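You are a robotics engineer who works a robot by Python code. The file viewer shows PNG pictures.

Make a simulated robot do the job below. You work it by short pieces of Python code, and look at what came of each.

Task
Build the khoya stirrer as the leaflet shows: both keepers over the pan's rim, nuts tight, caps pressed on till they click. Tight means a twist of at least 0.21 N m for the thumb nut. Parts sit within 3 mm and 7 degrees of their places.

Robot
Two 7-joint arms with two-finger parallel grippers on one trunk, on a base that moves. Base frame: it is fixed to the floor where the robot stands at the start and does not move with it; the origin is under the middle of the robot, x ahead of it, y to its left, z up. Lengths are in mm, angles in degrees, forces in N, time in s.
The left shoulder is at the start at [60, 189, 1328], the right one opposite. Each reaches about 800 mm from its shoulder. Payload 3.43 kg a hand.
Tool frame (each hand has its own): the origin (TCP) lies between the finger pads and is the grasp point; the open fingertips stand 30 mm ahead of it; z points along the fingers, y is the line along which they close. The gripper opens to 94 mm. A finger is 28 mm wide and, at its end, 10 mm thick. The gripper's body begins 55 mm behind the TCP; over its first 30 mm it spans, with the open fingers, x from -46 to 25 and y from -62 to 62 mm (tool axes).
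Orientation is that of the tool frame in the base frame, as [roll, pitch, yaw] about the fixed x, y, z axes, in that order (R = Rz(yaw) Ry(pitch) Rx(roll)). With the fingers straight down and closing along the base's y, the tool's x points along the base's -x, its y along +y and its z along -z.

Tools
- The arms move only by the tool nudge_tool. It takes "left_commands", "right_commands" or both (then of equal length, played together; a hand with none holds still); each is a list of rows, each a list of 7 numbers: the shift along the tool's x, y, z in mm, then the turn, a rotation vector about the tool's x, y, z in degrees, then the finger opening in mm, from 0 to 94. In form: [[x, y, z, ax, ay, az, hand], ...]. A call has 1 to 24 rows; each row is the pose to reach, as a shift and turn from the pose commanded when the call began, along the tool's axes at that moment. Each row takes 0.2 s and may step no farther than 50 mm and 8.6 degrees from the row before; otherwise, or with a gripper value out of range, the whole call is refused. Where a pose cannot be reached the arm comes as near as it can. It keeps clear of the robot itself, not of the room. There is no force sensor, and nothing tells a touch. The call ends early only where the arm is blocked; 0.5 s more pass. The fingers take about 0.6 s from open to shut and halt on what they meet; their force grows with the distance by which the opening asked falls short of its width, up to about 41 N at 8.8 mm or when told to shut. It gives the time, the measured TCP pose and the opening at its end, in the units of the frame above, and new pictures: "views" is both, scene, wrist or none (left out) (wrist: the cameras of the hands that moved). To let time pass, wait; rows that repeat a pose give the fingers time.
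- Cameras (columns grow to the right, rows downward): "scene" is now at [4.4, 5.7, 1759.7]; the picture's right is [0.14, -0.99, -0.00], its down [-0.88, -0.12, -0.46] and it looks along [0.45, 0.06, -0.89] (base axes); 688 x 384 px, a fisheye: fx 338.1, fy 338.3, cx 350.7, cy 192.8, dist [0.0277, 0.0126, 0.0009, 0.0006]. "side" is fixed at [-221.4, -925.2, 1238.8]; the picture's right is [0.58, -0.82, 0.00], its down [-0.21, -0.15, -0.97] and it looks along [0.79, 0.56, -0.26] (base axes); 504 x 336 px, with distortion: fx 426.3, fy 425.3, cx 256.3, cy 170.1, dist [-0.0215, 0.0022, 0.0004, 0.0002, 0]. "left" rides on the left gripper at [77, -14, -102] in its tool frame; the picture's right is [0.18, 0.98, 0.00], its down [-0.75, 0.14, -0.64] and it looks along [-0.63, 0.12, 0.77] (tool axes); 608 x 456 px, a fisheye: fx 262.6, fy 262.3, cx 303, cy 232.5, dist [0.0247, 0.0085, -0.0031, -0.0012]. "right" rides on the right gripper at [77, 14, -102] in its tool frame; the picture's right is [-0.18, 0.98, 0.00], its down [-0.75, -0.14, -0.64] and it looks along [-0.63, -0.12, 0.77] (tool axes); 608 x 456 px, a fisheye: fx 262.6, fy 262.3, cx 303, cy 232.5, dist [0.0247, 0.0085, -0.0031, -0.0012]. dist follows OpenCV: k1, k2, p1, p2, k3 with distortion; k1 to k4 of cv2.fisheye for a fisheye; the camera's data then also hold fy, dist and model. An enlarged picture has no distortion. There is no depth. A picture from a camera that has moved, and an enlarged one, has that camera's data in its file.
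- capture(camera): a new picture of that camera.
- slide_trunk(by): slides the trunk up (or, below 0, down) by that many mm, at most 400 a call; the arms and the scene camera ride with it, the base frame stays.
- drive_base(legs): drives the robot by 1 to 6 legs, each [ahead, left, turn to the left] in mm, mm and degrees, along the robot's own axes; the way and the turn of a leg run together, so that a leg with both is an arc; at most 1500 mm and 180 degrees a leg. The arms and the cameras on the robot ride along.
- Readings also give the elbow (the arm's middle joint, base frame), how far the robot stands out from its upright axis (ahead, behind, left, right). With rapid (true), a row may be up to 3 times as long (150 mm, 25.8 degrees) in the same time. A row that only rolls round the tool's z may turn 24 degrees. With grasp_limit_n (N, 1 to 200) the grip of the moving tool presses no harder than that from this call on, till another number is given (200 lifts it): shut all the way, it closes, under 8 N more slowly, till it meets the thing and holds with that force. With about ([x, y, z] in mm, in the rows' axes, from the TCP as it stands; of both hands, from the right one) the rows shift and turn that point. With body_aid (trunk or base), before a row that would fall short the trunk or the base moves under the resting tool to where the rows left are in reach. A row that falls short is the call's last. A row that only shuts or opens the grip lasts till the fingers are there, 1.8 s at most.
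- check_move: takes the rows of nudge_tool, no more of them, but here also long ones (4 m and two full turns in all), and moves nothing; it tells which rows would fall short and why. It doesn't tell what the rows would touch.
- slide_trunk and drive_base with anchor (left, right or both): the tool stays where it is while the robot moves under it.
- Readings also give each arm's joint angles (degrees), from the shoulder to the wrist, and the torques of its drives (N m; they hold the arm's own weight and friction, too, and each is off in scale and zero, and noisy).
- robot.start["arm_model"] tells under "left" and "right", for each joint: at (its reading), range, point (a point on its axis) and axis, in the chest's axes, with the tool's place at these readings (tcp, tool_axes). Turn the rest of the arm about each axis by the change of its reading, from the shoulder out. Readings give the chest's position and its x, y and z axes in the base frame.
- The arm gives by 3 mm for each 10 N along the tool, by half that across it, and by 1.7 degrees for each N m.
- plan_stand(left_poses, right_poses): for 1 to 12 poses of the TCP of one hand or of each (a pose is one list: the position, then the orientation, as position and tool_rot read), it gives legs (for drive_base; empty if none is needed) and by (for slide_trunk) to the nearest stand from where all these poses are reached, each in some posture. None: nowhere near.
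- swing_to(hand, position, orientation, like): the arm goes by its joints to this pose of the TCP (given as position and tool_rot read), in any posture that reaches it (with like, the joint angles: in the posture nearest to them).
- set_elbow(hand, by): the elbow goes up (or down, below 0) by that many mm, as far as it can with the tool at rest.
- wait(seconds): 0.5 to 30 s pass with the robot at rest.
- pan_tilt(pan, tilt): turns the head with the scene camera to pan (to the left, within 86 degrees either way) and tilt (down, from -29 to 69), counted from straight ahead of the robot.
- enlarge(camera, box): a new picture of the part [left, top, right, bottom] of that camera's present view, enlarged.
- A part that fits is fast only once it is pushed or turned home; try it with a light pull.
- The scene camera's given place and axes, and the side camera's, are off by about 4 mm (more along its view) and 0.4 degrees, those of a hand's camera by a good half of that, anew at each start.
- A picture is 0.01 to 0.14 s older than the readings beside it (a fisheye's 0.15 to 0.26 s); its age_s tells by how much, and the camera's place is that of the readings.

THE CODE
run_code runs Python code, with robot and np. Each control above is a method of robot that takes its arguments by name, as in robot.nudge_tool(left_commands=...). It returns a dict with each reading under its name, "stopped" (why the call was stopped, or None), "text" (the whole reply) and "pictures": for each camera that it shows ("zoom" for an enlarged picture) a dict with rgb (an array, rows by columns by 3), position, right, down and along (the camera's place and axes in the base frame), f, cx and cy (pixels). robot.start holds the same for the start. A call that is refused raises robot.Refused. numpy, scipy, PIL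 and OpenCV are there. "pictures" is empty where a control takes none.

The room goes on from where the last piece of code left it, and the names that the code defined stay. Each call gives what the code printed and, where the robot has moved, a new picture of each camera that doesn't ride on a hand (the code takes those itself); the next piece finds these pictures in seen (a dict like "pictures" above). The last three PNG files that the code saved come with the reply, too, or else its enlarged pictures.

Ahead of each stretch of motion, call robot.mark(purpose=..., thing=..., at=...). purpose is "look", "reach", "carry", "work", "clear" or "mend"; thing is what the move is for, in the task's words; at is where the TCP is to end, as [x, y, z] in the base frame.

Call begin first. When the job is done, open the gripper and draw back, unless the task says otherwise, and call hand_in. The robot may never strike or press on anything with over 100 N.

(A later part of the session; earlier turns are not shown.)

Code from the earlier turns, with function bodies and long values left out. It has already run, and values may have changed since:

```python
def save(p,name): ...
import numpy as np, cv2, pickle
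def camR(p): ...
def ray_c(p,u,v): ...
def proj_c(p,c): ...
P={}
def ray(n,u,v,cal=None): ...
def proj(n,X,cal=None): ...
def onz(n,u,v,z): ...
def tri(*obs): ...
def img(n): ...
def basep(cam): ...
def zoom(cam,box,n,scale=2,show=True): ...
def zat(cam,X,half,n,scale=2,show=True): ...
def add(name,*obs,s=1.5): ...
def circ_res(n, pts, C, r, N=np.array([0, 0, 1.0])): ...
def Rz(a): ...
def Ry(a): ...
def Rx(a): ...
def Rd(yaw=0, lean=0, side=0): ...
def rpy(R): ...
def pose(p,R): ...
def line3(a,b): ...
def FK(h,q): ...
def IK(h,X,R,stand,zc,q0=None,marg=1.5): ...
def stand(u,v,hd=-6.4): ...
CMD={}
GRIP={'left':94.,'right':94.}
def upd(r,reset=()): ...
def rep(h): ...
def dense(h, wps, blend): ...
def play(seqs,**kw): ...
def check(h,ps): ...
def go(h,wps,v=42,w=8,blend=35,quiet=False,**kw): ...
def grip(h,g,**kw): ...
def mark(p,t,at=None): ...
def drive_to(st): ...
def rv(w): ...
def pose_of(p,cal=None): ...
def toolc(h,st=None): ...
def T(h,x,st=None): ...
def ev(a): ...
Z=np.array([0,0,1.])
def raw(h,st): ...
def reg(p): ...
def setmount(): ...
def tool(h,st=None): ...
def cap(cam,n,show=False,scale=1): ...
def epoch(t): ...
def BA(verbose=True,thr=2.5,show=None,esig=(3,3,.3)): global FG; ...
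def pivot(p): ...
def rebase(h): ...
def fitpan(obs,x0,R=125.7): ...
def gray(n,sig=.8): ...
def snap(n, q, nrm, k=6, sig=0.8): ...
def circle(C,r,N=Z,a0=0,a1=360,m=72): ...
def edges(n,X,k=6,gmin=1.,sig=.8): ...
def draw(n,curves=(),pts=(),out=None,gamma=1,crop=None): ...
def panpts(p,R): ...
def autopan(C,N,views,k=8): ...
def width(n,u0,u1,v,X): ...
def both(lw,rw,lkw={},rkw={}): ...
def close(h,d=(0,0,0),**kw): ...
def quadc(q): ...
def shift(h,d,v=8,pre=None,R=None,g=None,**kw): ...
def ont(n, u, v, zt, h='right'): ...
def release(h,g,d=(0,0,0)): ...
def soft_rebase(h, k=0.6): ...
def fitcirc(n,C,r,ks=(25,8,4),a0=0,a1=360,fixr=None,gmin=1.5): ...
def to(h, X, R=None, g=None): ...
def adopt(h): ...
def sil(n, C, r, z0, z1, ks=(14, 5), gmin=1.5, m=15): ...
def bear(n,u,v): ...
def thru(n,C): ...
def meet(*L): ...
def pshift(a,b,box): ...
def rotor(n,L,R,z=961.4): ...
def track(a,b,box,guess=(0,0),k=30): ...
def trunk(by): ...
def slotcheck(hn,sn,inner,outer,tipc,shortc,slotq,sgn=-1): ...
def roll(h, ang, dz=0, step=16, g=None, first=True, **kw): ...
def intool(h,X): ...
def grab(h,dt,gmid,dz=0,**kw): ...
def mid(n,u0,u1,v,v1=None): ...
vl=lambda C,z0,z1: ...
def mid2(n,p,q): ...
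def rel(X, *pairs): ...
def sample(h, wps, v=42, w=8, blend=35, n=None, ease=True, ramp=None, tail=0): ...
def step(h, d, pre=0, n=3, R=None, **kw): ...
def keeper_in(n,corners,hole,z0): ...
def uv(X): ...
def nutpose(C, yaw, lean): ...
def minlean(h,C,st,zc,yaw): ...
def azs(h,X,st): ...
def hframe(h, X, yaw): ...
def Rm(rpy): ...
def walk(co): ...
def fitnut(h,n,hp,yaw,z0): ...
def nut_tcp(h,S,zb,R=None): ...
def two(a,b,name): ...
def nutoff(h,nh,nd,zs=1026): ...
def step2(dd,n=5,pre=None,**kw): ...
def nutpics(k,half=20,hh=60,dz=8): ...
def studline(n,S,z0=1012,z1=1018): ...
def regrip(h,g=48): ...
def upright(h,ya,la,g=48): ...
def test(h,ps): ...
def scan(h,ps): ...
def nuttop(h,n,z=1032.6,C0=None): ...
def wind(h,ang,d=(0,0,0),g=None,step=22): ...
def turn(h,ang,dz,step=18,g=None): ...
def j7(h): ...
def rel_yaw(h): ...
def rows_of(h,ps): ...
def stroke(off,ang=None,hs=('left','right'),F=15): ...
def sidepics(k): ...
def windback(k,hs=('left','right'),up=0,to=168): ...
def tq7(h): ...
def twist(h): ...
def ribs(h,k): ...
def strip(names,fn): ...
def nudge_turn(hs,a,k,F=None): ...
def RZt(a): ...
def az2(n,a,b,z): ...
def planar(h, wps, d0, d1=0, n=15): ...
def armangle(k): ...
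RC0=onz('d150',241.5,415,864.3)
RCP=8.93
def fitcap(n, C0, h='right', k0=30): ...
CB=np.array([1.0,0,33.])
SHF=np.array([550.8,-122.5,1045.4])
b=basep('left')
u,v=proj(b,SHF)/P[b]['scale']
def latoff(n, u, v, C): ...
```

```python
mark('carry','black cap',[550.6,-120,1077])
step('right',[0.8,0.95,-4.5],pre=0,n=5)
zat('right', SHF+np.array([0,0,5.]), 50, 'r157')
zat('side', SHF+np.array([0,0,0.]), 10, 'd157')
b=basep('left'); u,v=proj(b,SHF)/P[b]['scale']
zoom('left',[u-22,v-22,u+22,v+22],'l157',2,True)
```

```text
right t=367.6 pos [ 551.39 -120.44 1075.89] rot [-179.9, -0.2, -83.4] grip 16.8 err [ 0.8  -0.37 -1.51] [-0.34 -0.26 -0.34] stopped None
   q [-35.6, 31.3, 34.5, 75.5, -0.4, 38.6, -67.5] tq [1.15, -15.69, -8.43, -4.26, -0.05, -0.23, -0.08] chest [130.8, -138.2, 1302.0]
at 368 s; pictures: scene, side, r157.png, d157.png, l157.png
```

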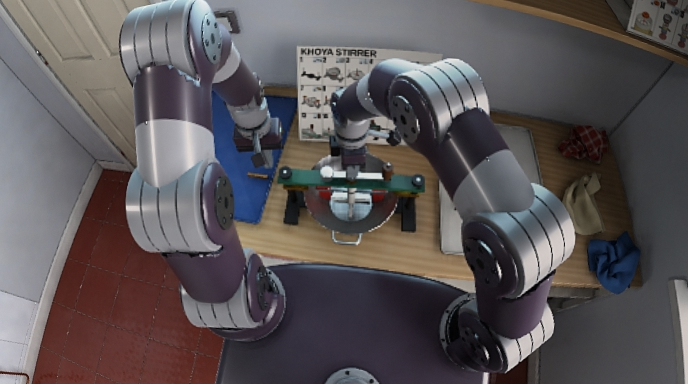

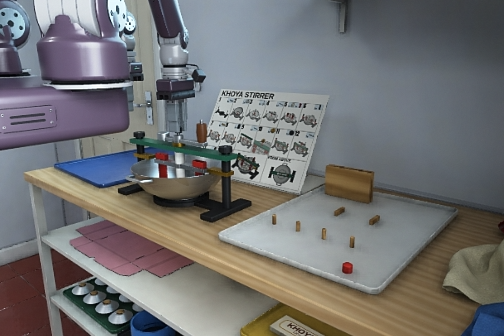

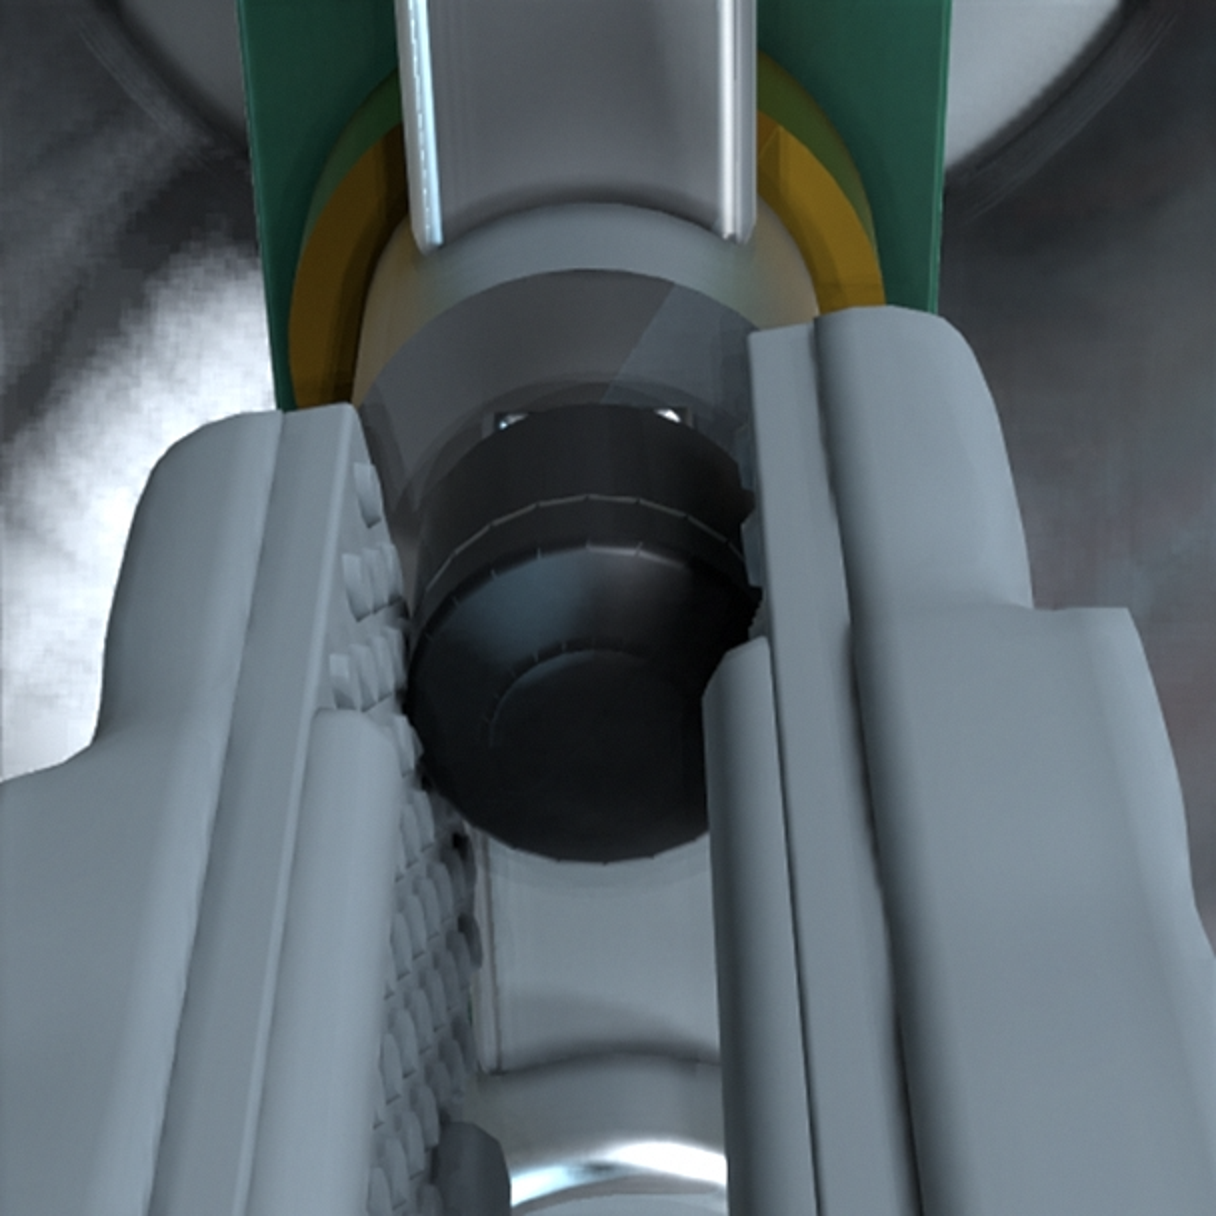

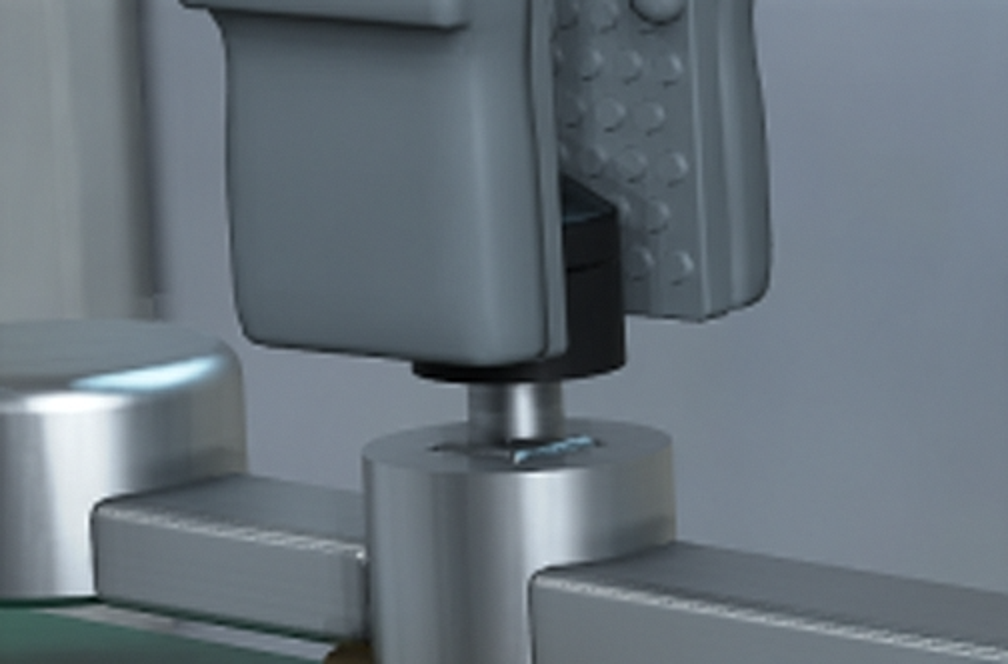

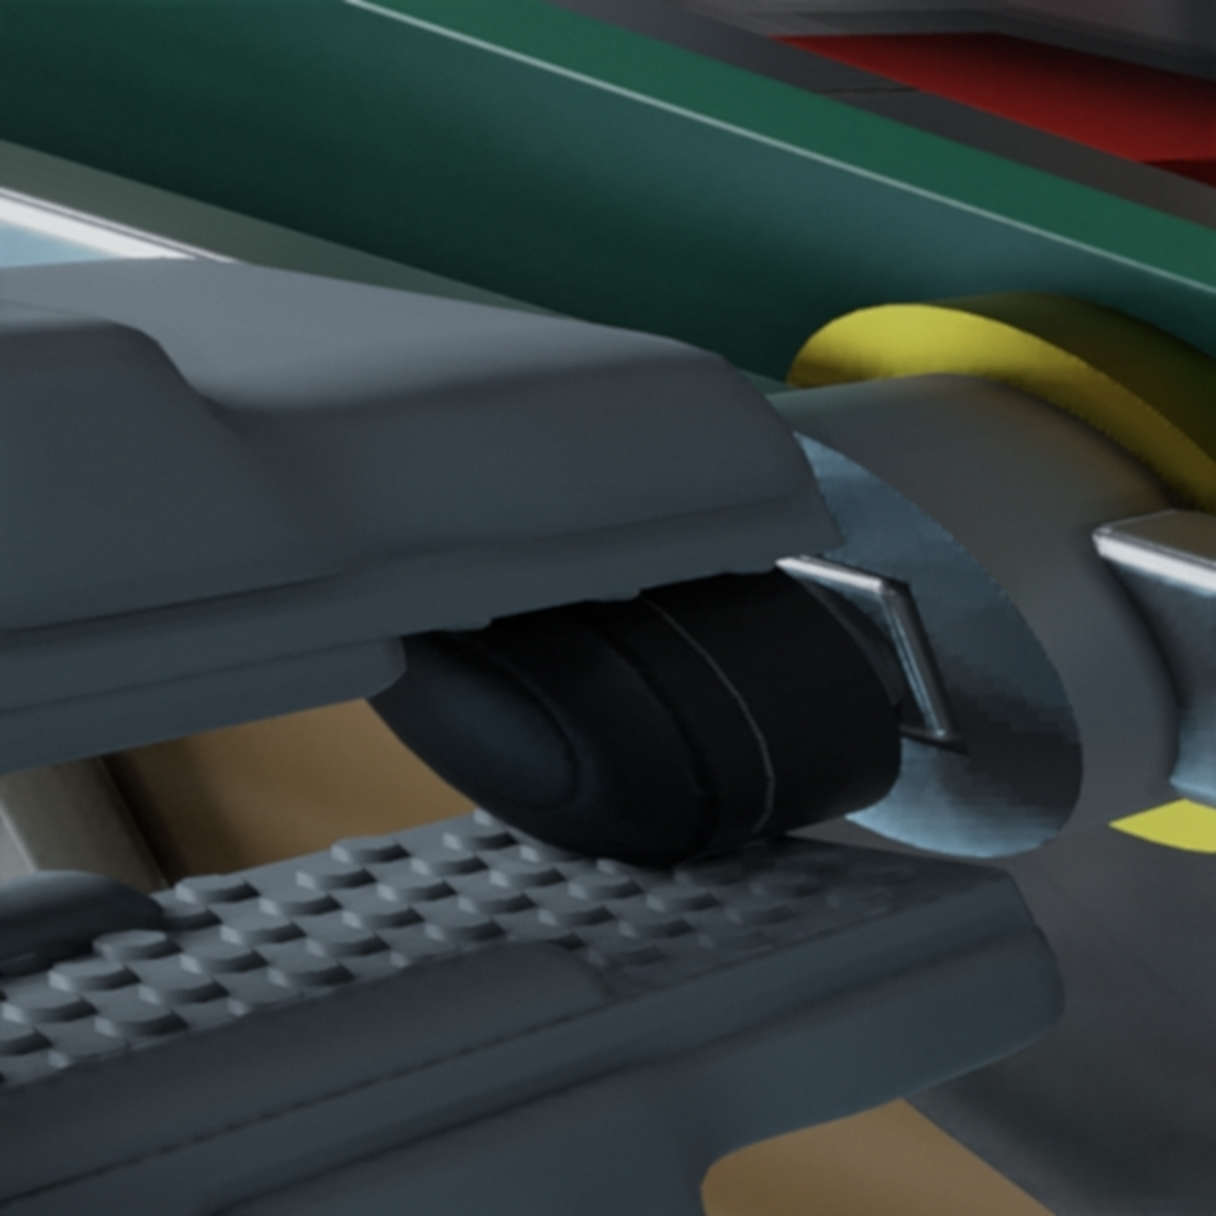

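```python
mark('work','black cap',[550.6,-120,1070])
step('right',[0,0,-6.5],n=4)
zat('side', SHF+np.array([0,0,0.]), 10, 'd158')
```

```text
right t=368.5 pos [ 550.53 -119.22 1072.08] rot [-179.8, -0.2, -83.4] grip 16.8 err [-0.06  0.85  1.17] [-0.28 -0.33 -0.13] stopped None
   q [-35.6, 32.1, 34.7, 75.0, -0.4, 38.1, -67.5] tq [1.22, -12.89, -7.32, -3.77, -0.05, -0.36, -0.02] chest [128.6, -137.1, 1302.3]
at 369 s; pictures: scene, side, d158.png
```

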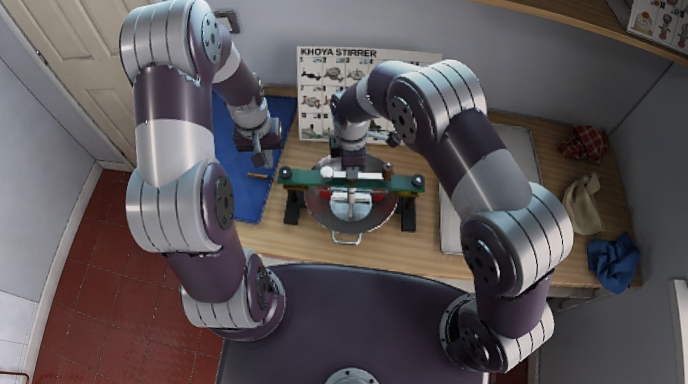

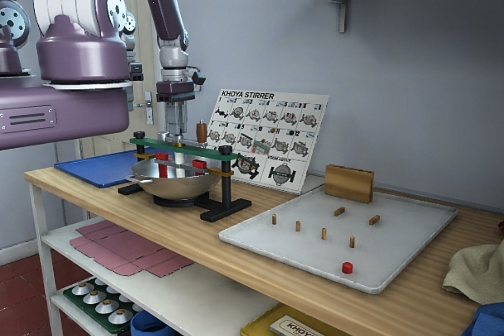

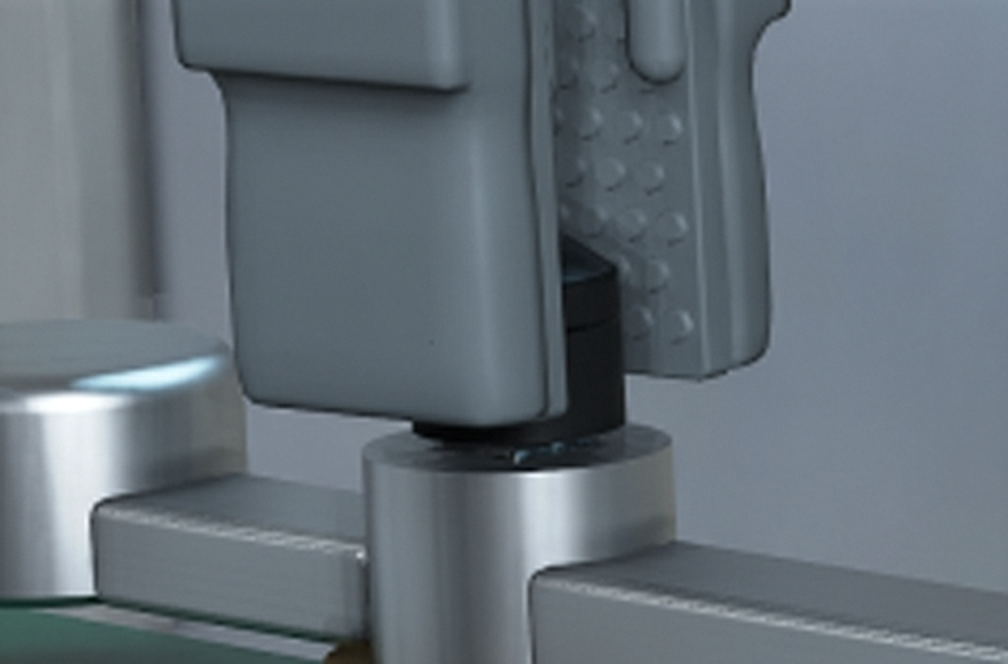

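```python
step('right',[0,0,-3.5],n=3)
zat('side', SHF+np.array([0,0,0.]), 10, 'd159')
```

```text
right t=369.2 pos [ 550.3  -119.94 1070.54] rot [-180.0, -0.3, -83.3] grip 16.8 err [-0.29  0.13  3.13] [-0.45 -0.18 -0.39] stopped None
   q [-35.6, 32.5, 34.6, 74.7, -0.4, 38.3, -67.4] tq [0.83, -10.99, -6.58, -3.58, 0.19, -0.87, -0.07] chest [129.2, -137.7, 1301.2]
at 369 s; pictures: scene, side, d159.png
```

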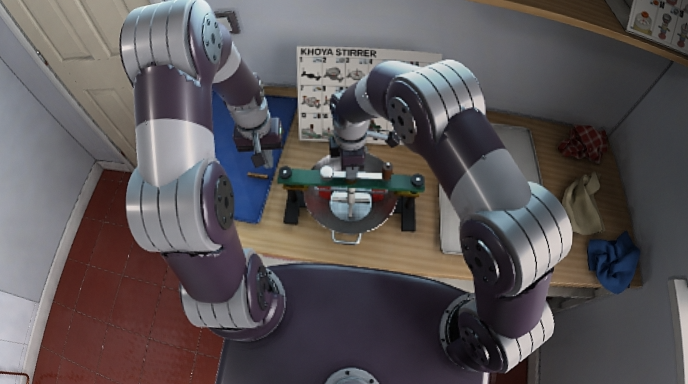

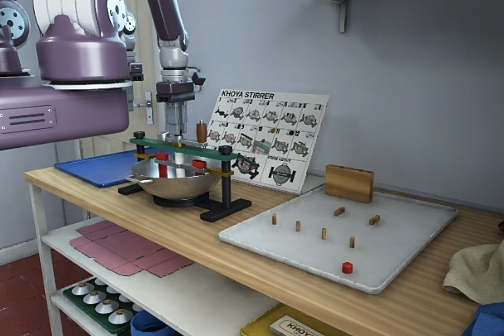

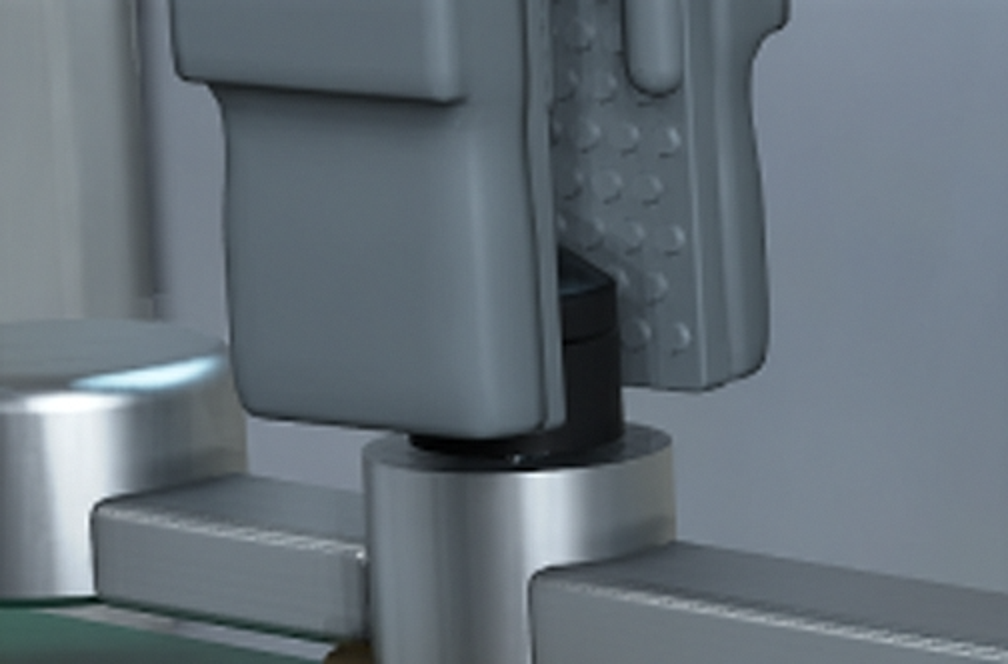

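```python
step('right',[0,0,-4],n=3)
zat('side', SHF+np.array([0,0,0.]), 10, 'd160')
```

```text
right t=369.9 pos [ 549.13 -120.46 1071.56] rot [-179.9, -0.2, -83.3] grip 16.8 err [-1.46 -0.39  8.15] [-0.3  -0.31 -0.31] stopped None
   q [-35.5, 32.5, 34.6, 74.7, -0.4, 38.0, -67.6] tq [1.09, -8.64, -4.05, -2.0, 0.05, -0.84, -0.04] chest [127.1, -138.7, 1303.1]
at 370 s; pictures: scene, side, d160.png
```

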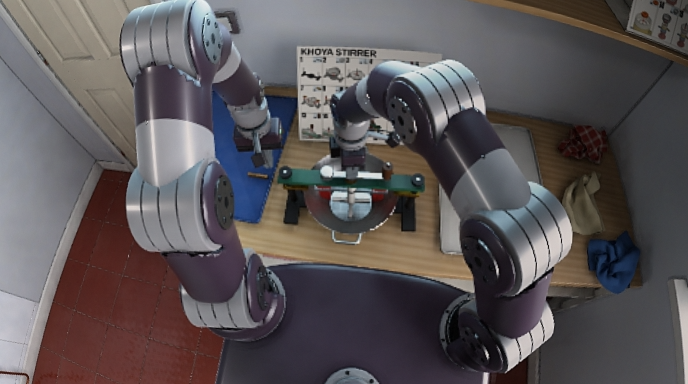

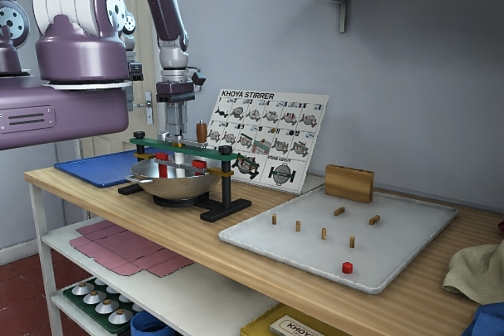

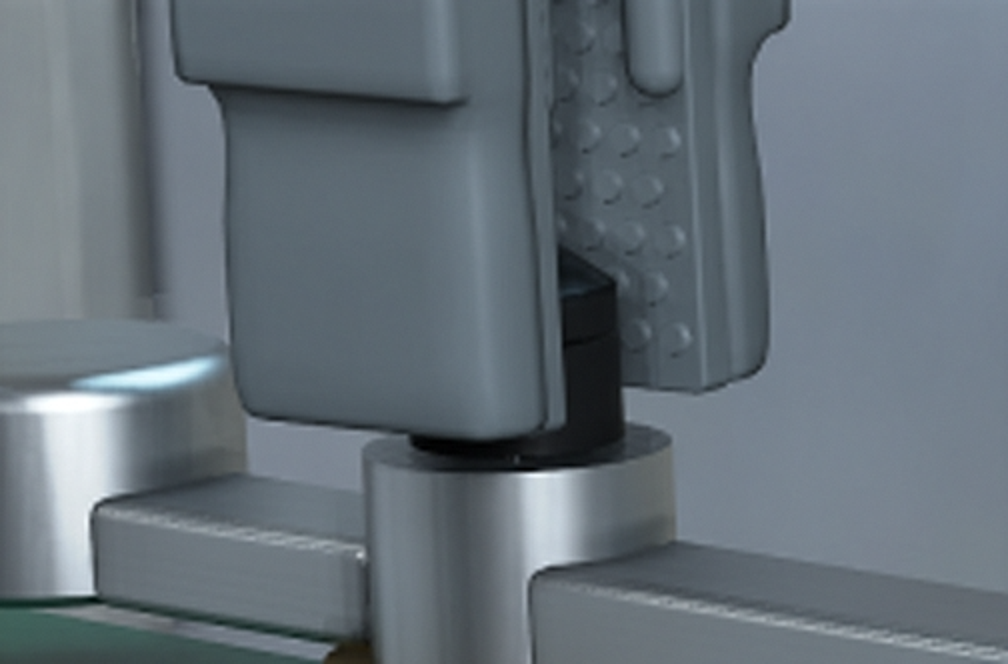

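```python
mark('work','black cap',[550.6,-120,1072.6])
step('right',[0,0,9.2],n=4)
zat('side', SHF+np.array([0,0,0.]), 10, 'd161')
```

```text
right t=370.8 pos [ 550.28 -120.09 1069.1 ] rot [-180.0, -0.3, -83.3] grip 16.8 err [-0.32 -0.02 -3.5 ] [-0.26 -0.22 -0.31] stopped None
   q [-35.6, 32.0, 34.7, 75.2, -0.3, 38.0, -67.6] tq [0.75, -17.08, -9.23, -4.68, -0.14, -0.24, -0.03] chest [129.7, -137.6, 1302.5]
at 371 s; pictures: scene, side, d161.png
```

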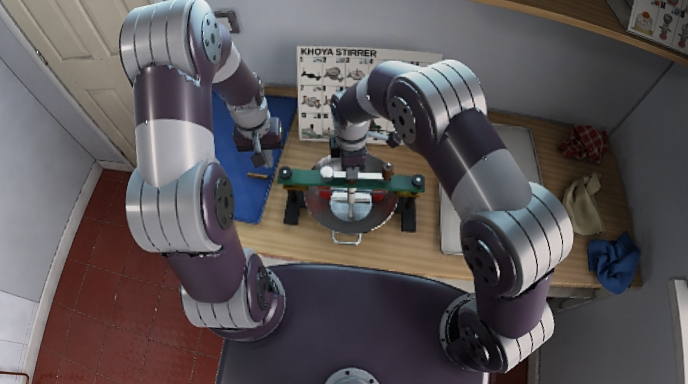

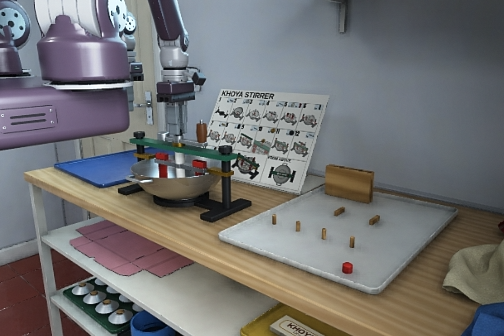

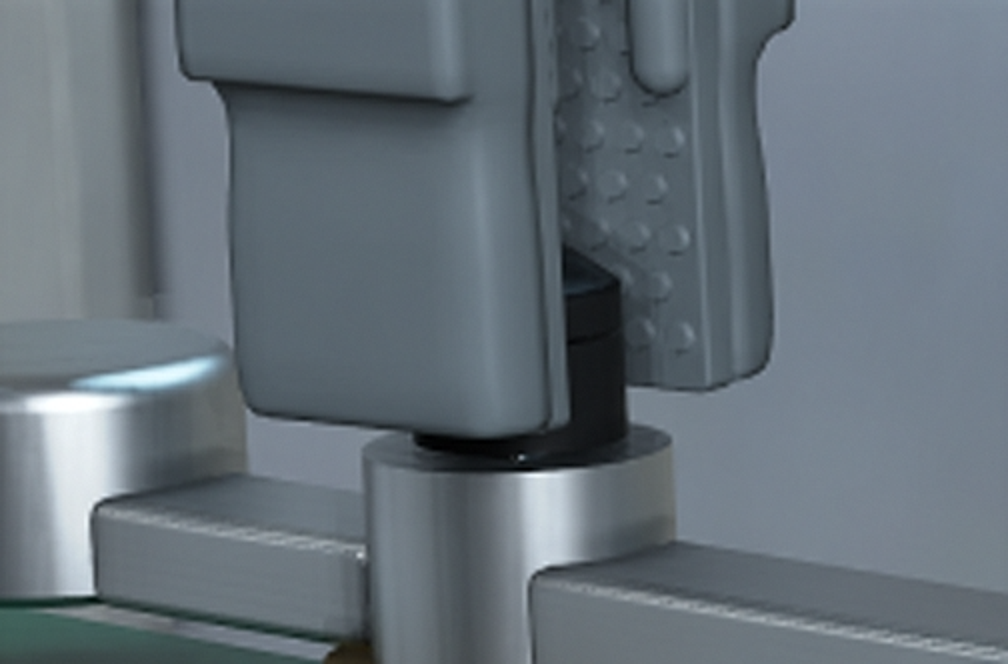

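```python
print(RC0, CMD['right'][0], GRIP)
zat('side', RC0+np.array([0,0,6.]), 20, 'd162',show=False)
print(proj('d162',RC0), proj('d162',RC0+[0,0,12]))
zat('side', RC0+np.array([0,0,6.]), 20, 'd162')
```

```text
[ 427.92 -656.06  864.3 ] [ 550.59 -120.07 1072.6 ] {'left': np.float64(0.0), 'right': np.float64(0.0)}
[507.   398.59] [515.23 249.36]
at 371 s; pictures: d162.png
```

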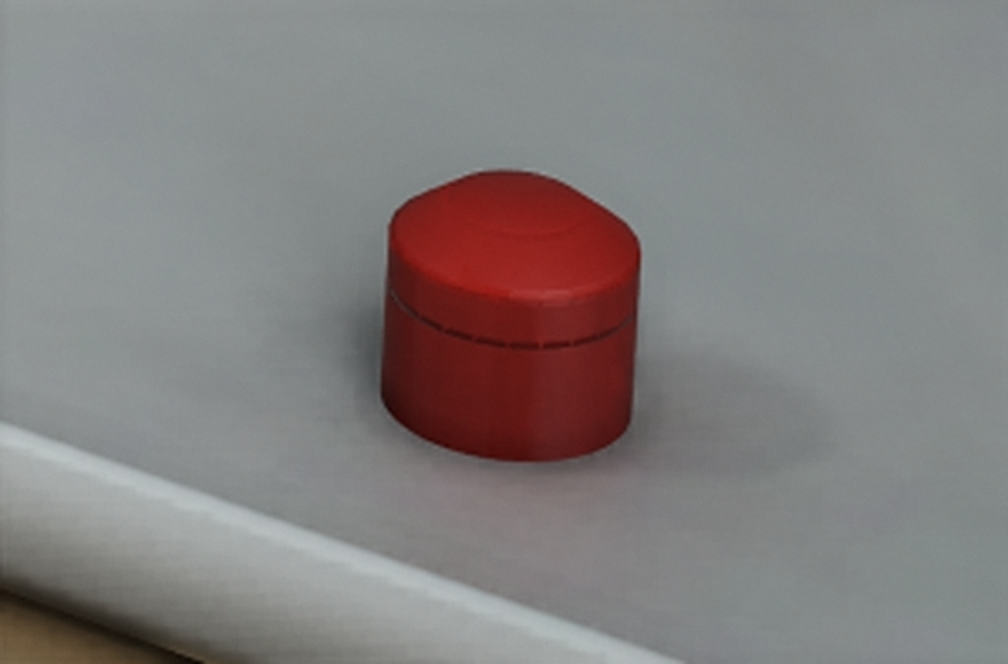

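```python
for z in (866,870,874,878):
    a=onz('d162',0,420,z); b=onz('d162',685,664,z); e=(b-a)/np.linalg.norm(b-a); nn=np.array([-e[1],e[0],0]); print(z,a,b,(RC0-a)@nn, np.degrees(np.arctan2(e[1],e[0])))
zat('side', RC0+np.array([0,0,6.]), 60, 'd163')
zat('scene', RC0+np.array([0,0,6.]), 40, 's163')
```

```text
866 [ 401.14 -628.59  866.  ] [ 397.31 -682.71  866.  ] 28.660450269167306 -94.04779807827462
870 [ 394.45 -631.76  870.  ] [ 390.66 -685.3   870.  ] 35.10582807652968 -94.04779807827451
874 [ 387.76 -634.93  874.  ] [ 384.02 -687.89  874.  ] 41.55120588389211 -94.04779807827454
878 [ 381.08 -638.11  878.  ] [ 377.37 -690.48  878.  ] 47.99658369125452 -94.04779807827457
at 371 s; pictures: d163.png, s163.png
```

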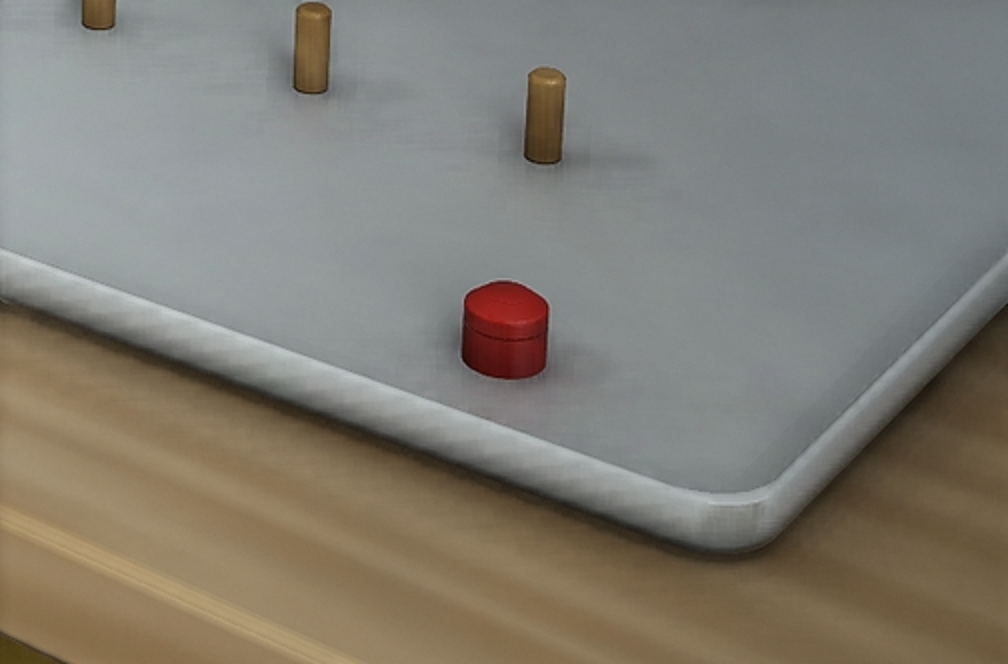

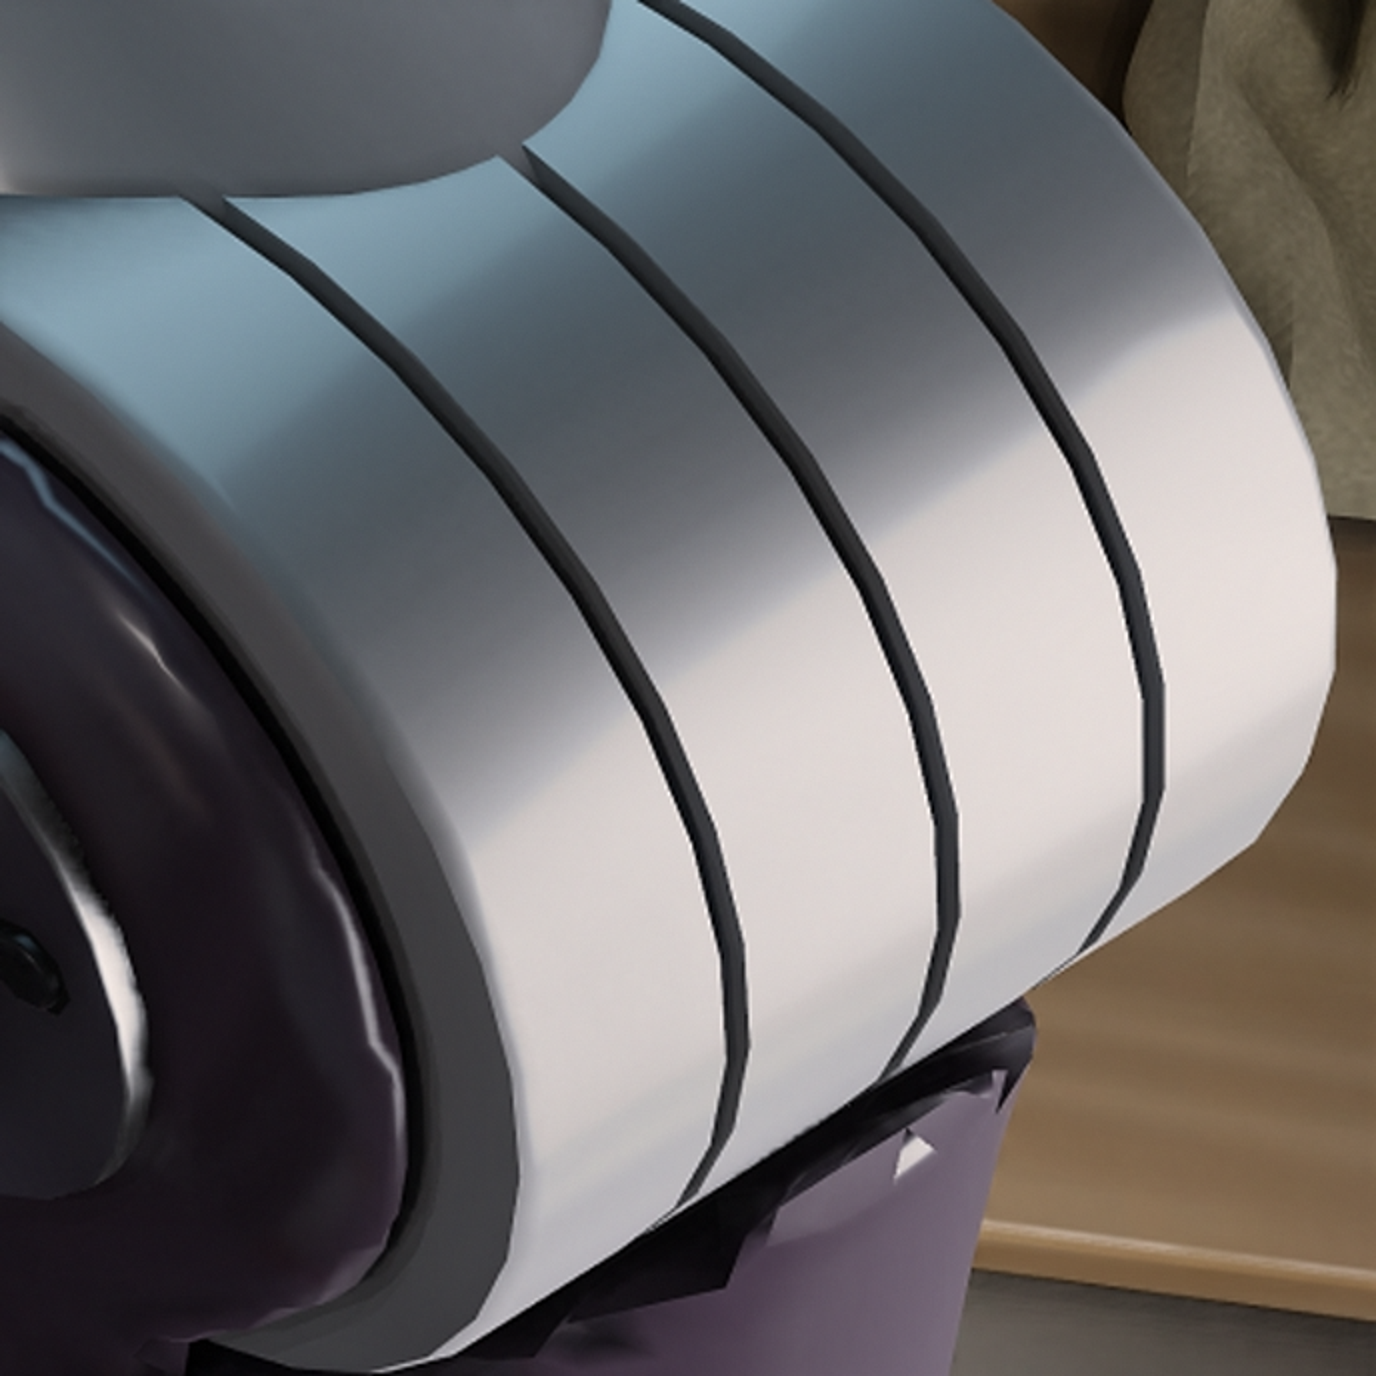

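```python
c,R=CMD['right']
mark('clear','black cap',[550.6,-120,1130])
play({'right':[(c+[0,0,-1.3],R,0),(c+[0,0,-1.3],R,30)]})
H=np.array([RC0[0],RC0[1]+1.0,905.])
ps=sample('right',[(np.array([550.6,-120,1142.]),Rd(97),30),(np.array([520,-290,1135.]),Rd(93),30),(np.array([H[0],H[1],985.]),Rd(86),30),(H,Rd(86),30)],blend=22,tail=1)
print(len(ps)); print(np.array([p[0] for p in ps]).round(0))
print(check('right',ps)['text'])
zat('side', SHF+np.array([0,0,0.]), 10, 'd164')
```

```text
22
[[ 551. -120. 1082.]
 [ 551. -120. 1109.]
 [ 548. -137. 1141.]
 [ 540. -178. 1140.]
 [ 533. -219. 1138.]
 [ 526. -259. 1136.]
 [ 517. -300. 1130.]
 [ 508. -337. 1116.]
 [ 499. -375. 1100.]
 [ 489. -412. 1085.]
 [ 480. -450. 1069.]
 [ 470. -487. 1054.]
 [ 461. -525. 1039.]
 [ 451. -562. 1023.]
 [ 442. -599. 1008.]
 [ 433. -637.  992.]
 [ 428. -655.  959.]
 [ 428. -655.  930.]
 [ 428. -655.  913.]
 [ 428. -655.  907.]
 [ 428. -655.  905.]
 [ 428. -655.  905.]]
every row is in reach
at 372 s; pictures: scene, side, d164.png
```

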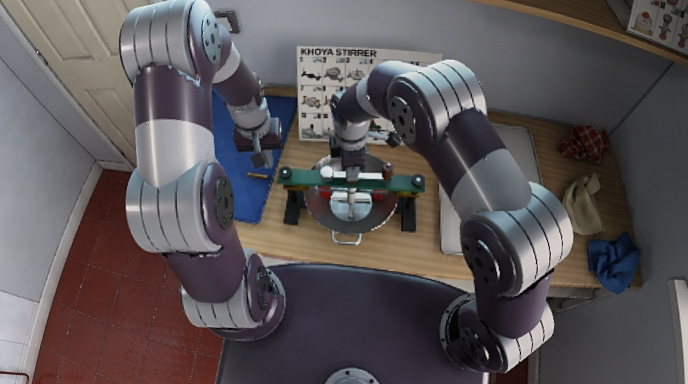

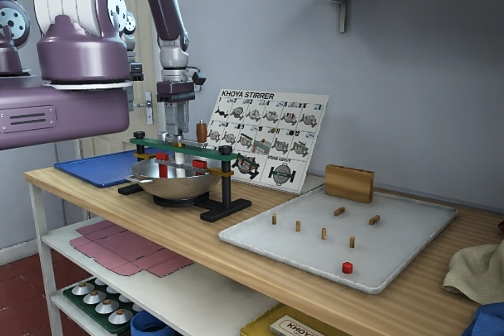

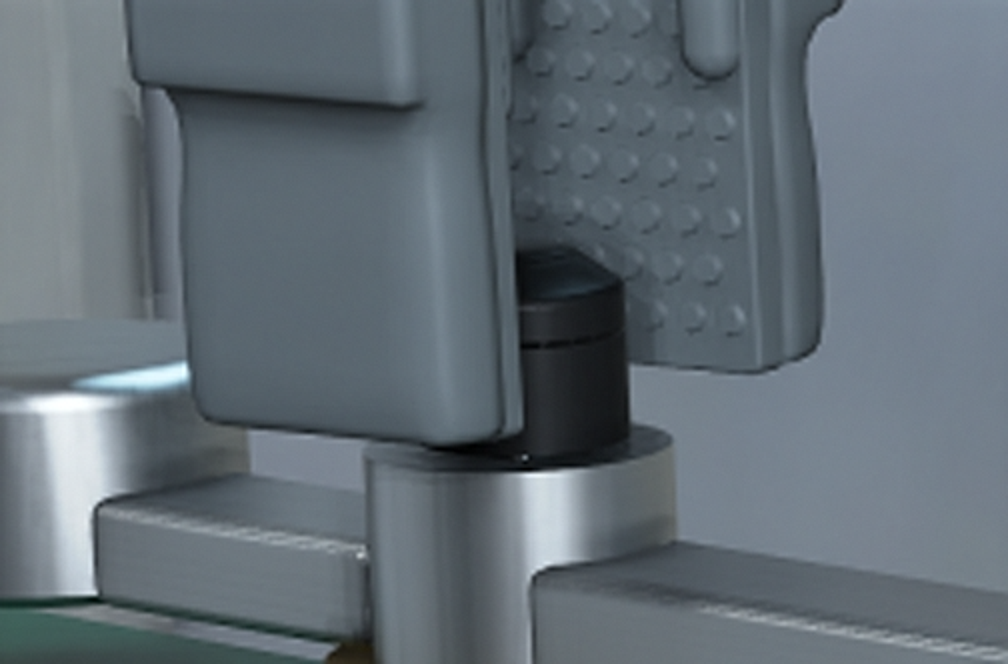

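```python
mark('reach','red cap',list(H))
play({'right':ps}); rep('right')
zat('right',RC0+np.array([0,0,6.]),60,'r165',show=False)
cb,ct=fitcap('r165',RC0)
draw('r165',[circle(cb,RCP,Z,0,360),circle(cb+[0,0,12],RCP,Z,0,360)])
zat('side', RC0+np.array([0,0,12.]), 40, 'd165')
```

```text
right t=376.7 pos [ 426.8  -655.06  903.02] rot [-179.9, -0.2, -94.0] grip 30.0 err [-1.13 -0.   -1.98] [-0.16 -0.09  0.05] stopped None
   q [44.3, 52.9, 40.4, 65.5, 0.0, 20.9, -136.9] tq [0.93, -17.11, -7.31, -2.68, -0.03, -0.24, -0.04] chest [129.9, -139.8, 1297.8]
r165 bottom [ 427.06 -654.59  865.06] tool [-0.59 -0.17 37.95] 0.26 72 72
at 377 s; pictures: scene, side, r165.png, d165.png
```

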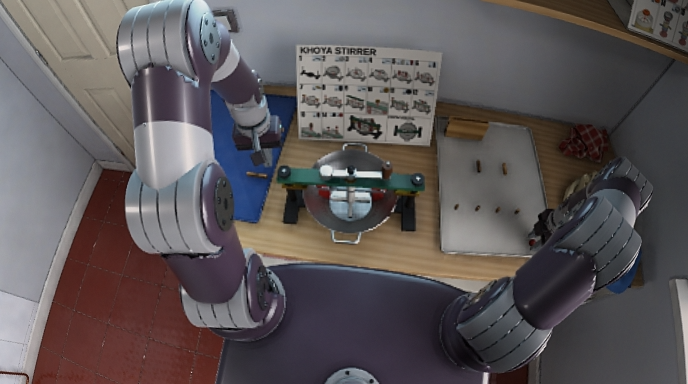

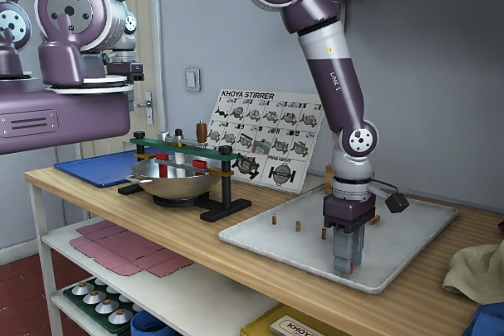

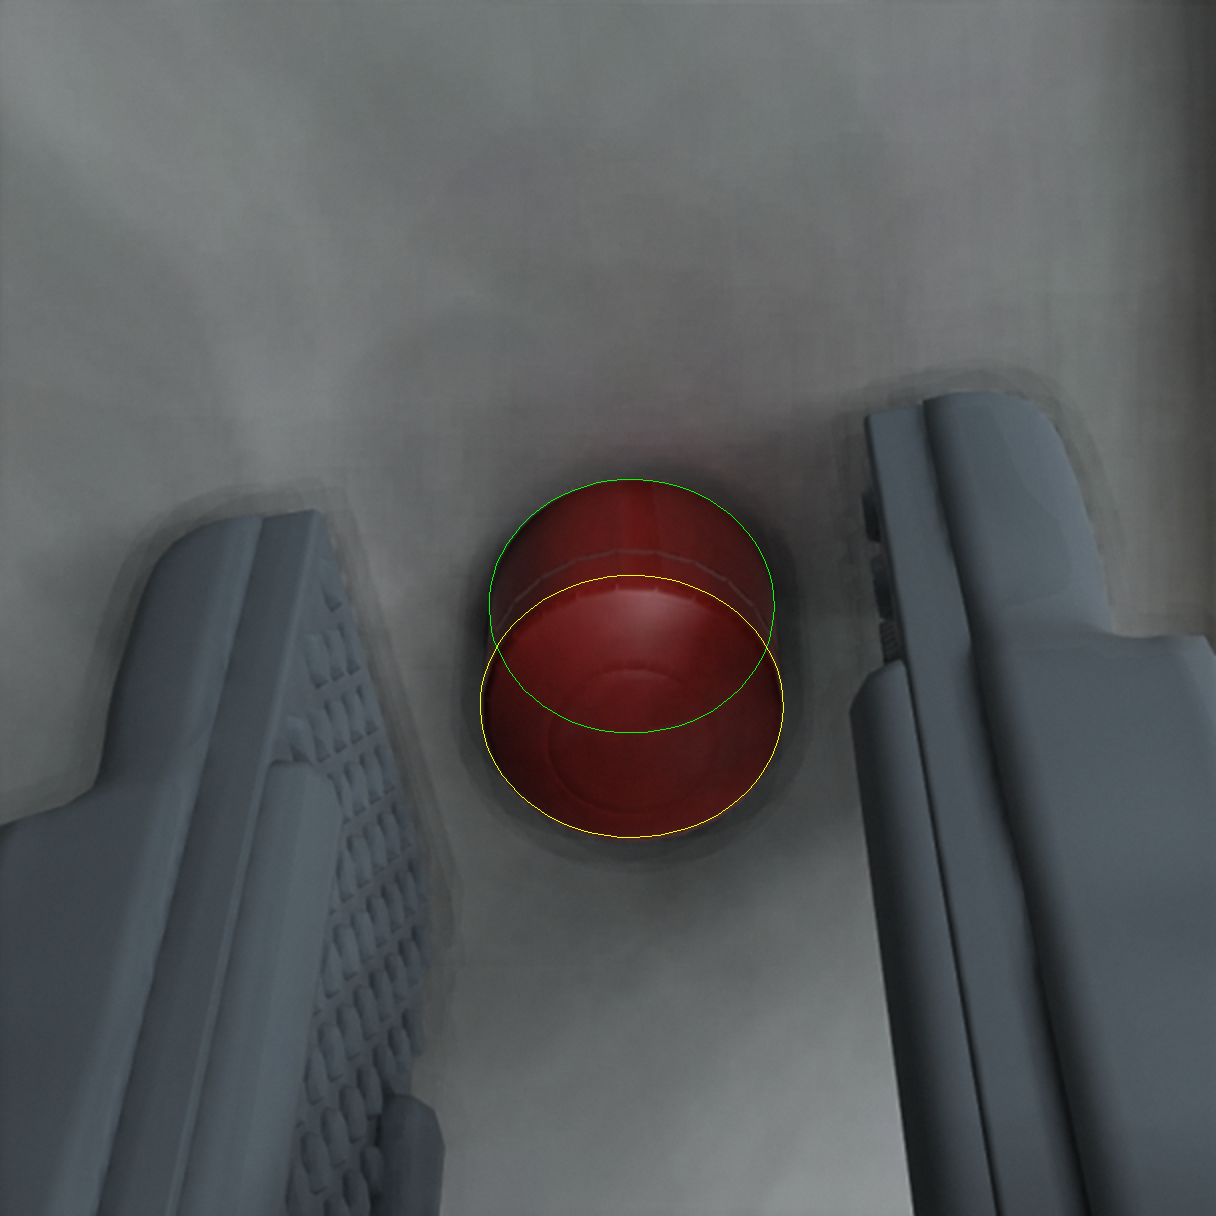

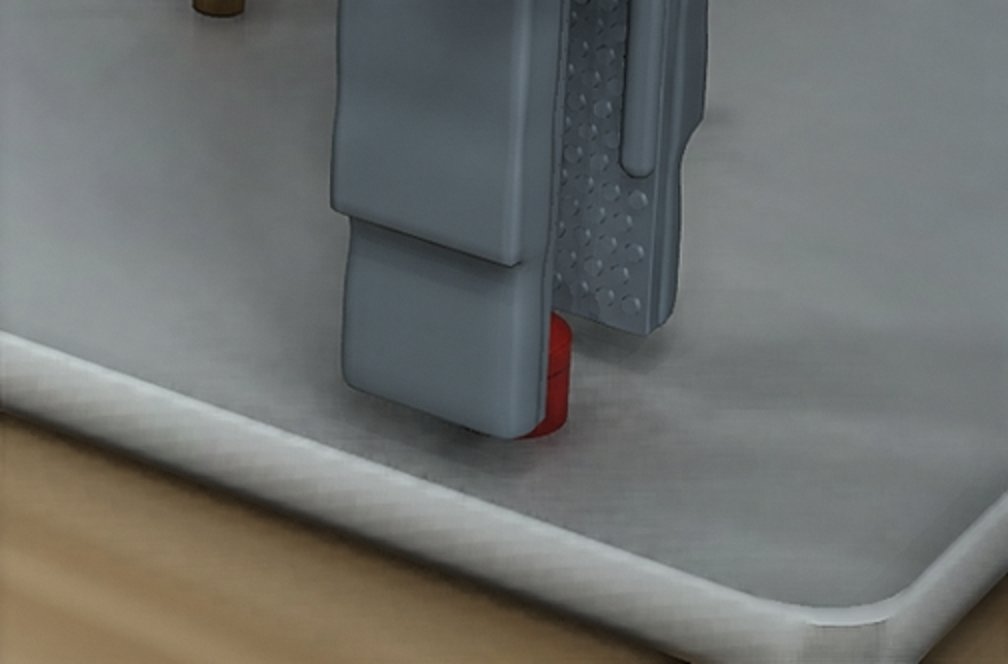

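```python
mark('reach','red cap',[427.7,-653.6,898.2])
grab('right',(-1.4,-0.25),22,dz=-6.8)
zat('right',RC0+np.array([0,0,6.]),60,'r166',show=False)
cb,ct=fitcap('r166',RC0)
draw('r166',[circle(cb,RCP,Z,0,360),circle(cb+[0,0,12],RCP,Z,0,360)])
zat('side', RC0+np.array([0,0,8.]), 25, 'd166')
```

```text
right t=377.6 pos [ 426.95 -653.3   896.54] rot [179.9, -0.1, -94.0] grip 16.8 err [-1.32  0.37 -1.66] [-0.02  0.09  0.07] stopped None
   q [44.1, 54.3, 40.2, 64.6, -0.1, 20.8, -136.6] tq [1.2, -16.27, -7.37, -3.2, 0.01, -0.16, -0.06] chest [129.9, -139.7, 1297.8]
r166 bottom [ 426.68 -656.27  865.59] tool [ 2.96  0.02 30.95] 0.29 70 69
at 378 s; pictures: scene, side, r166.png, d166.png
```

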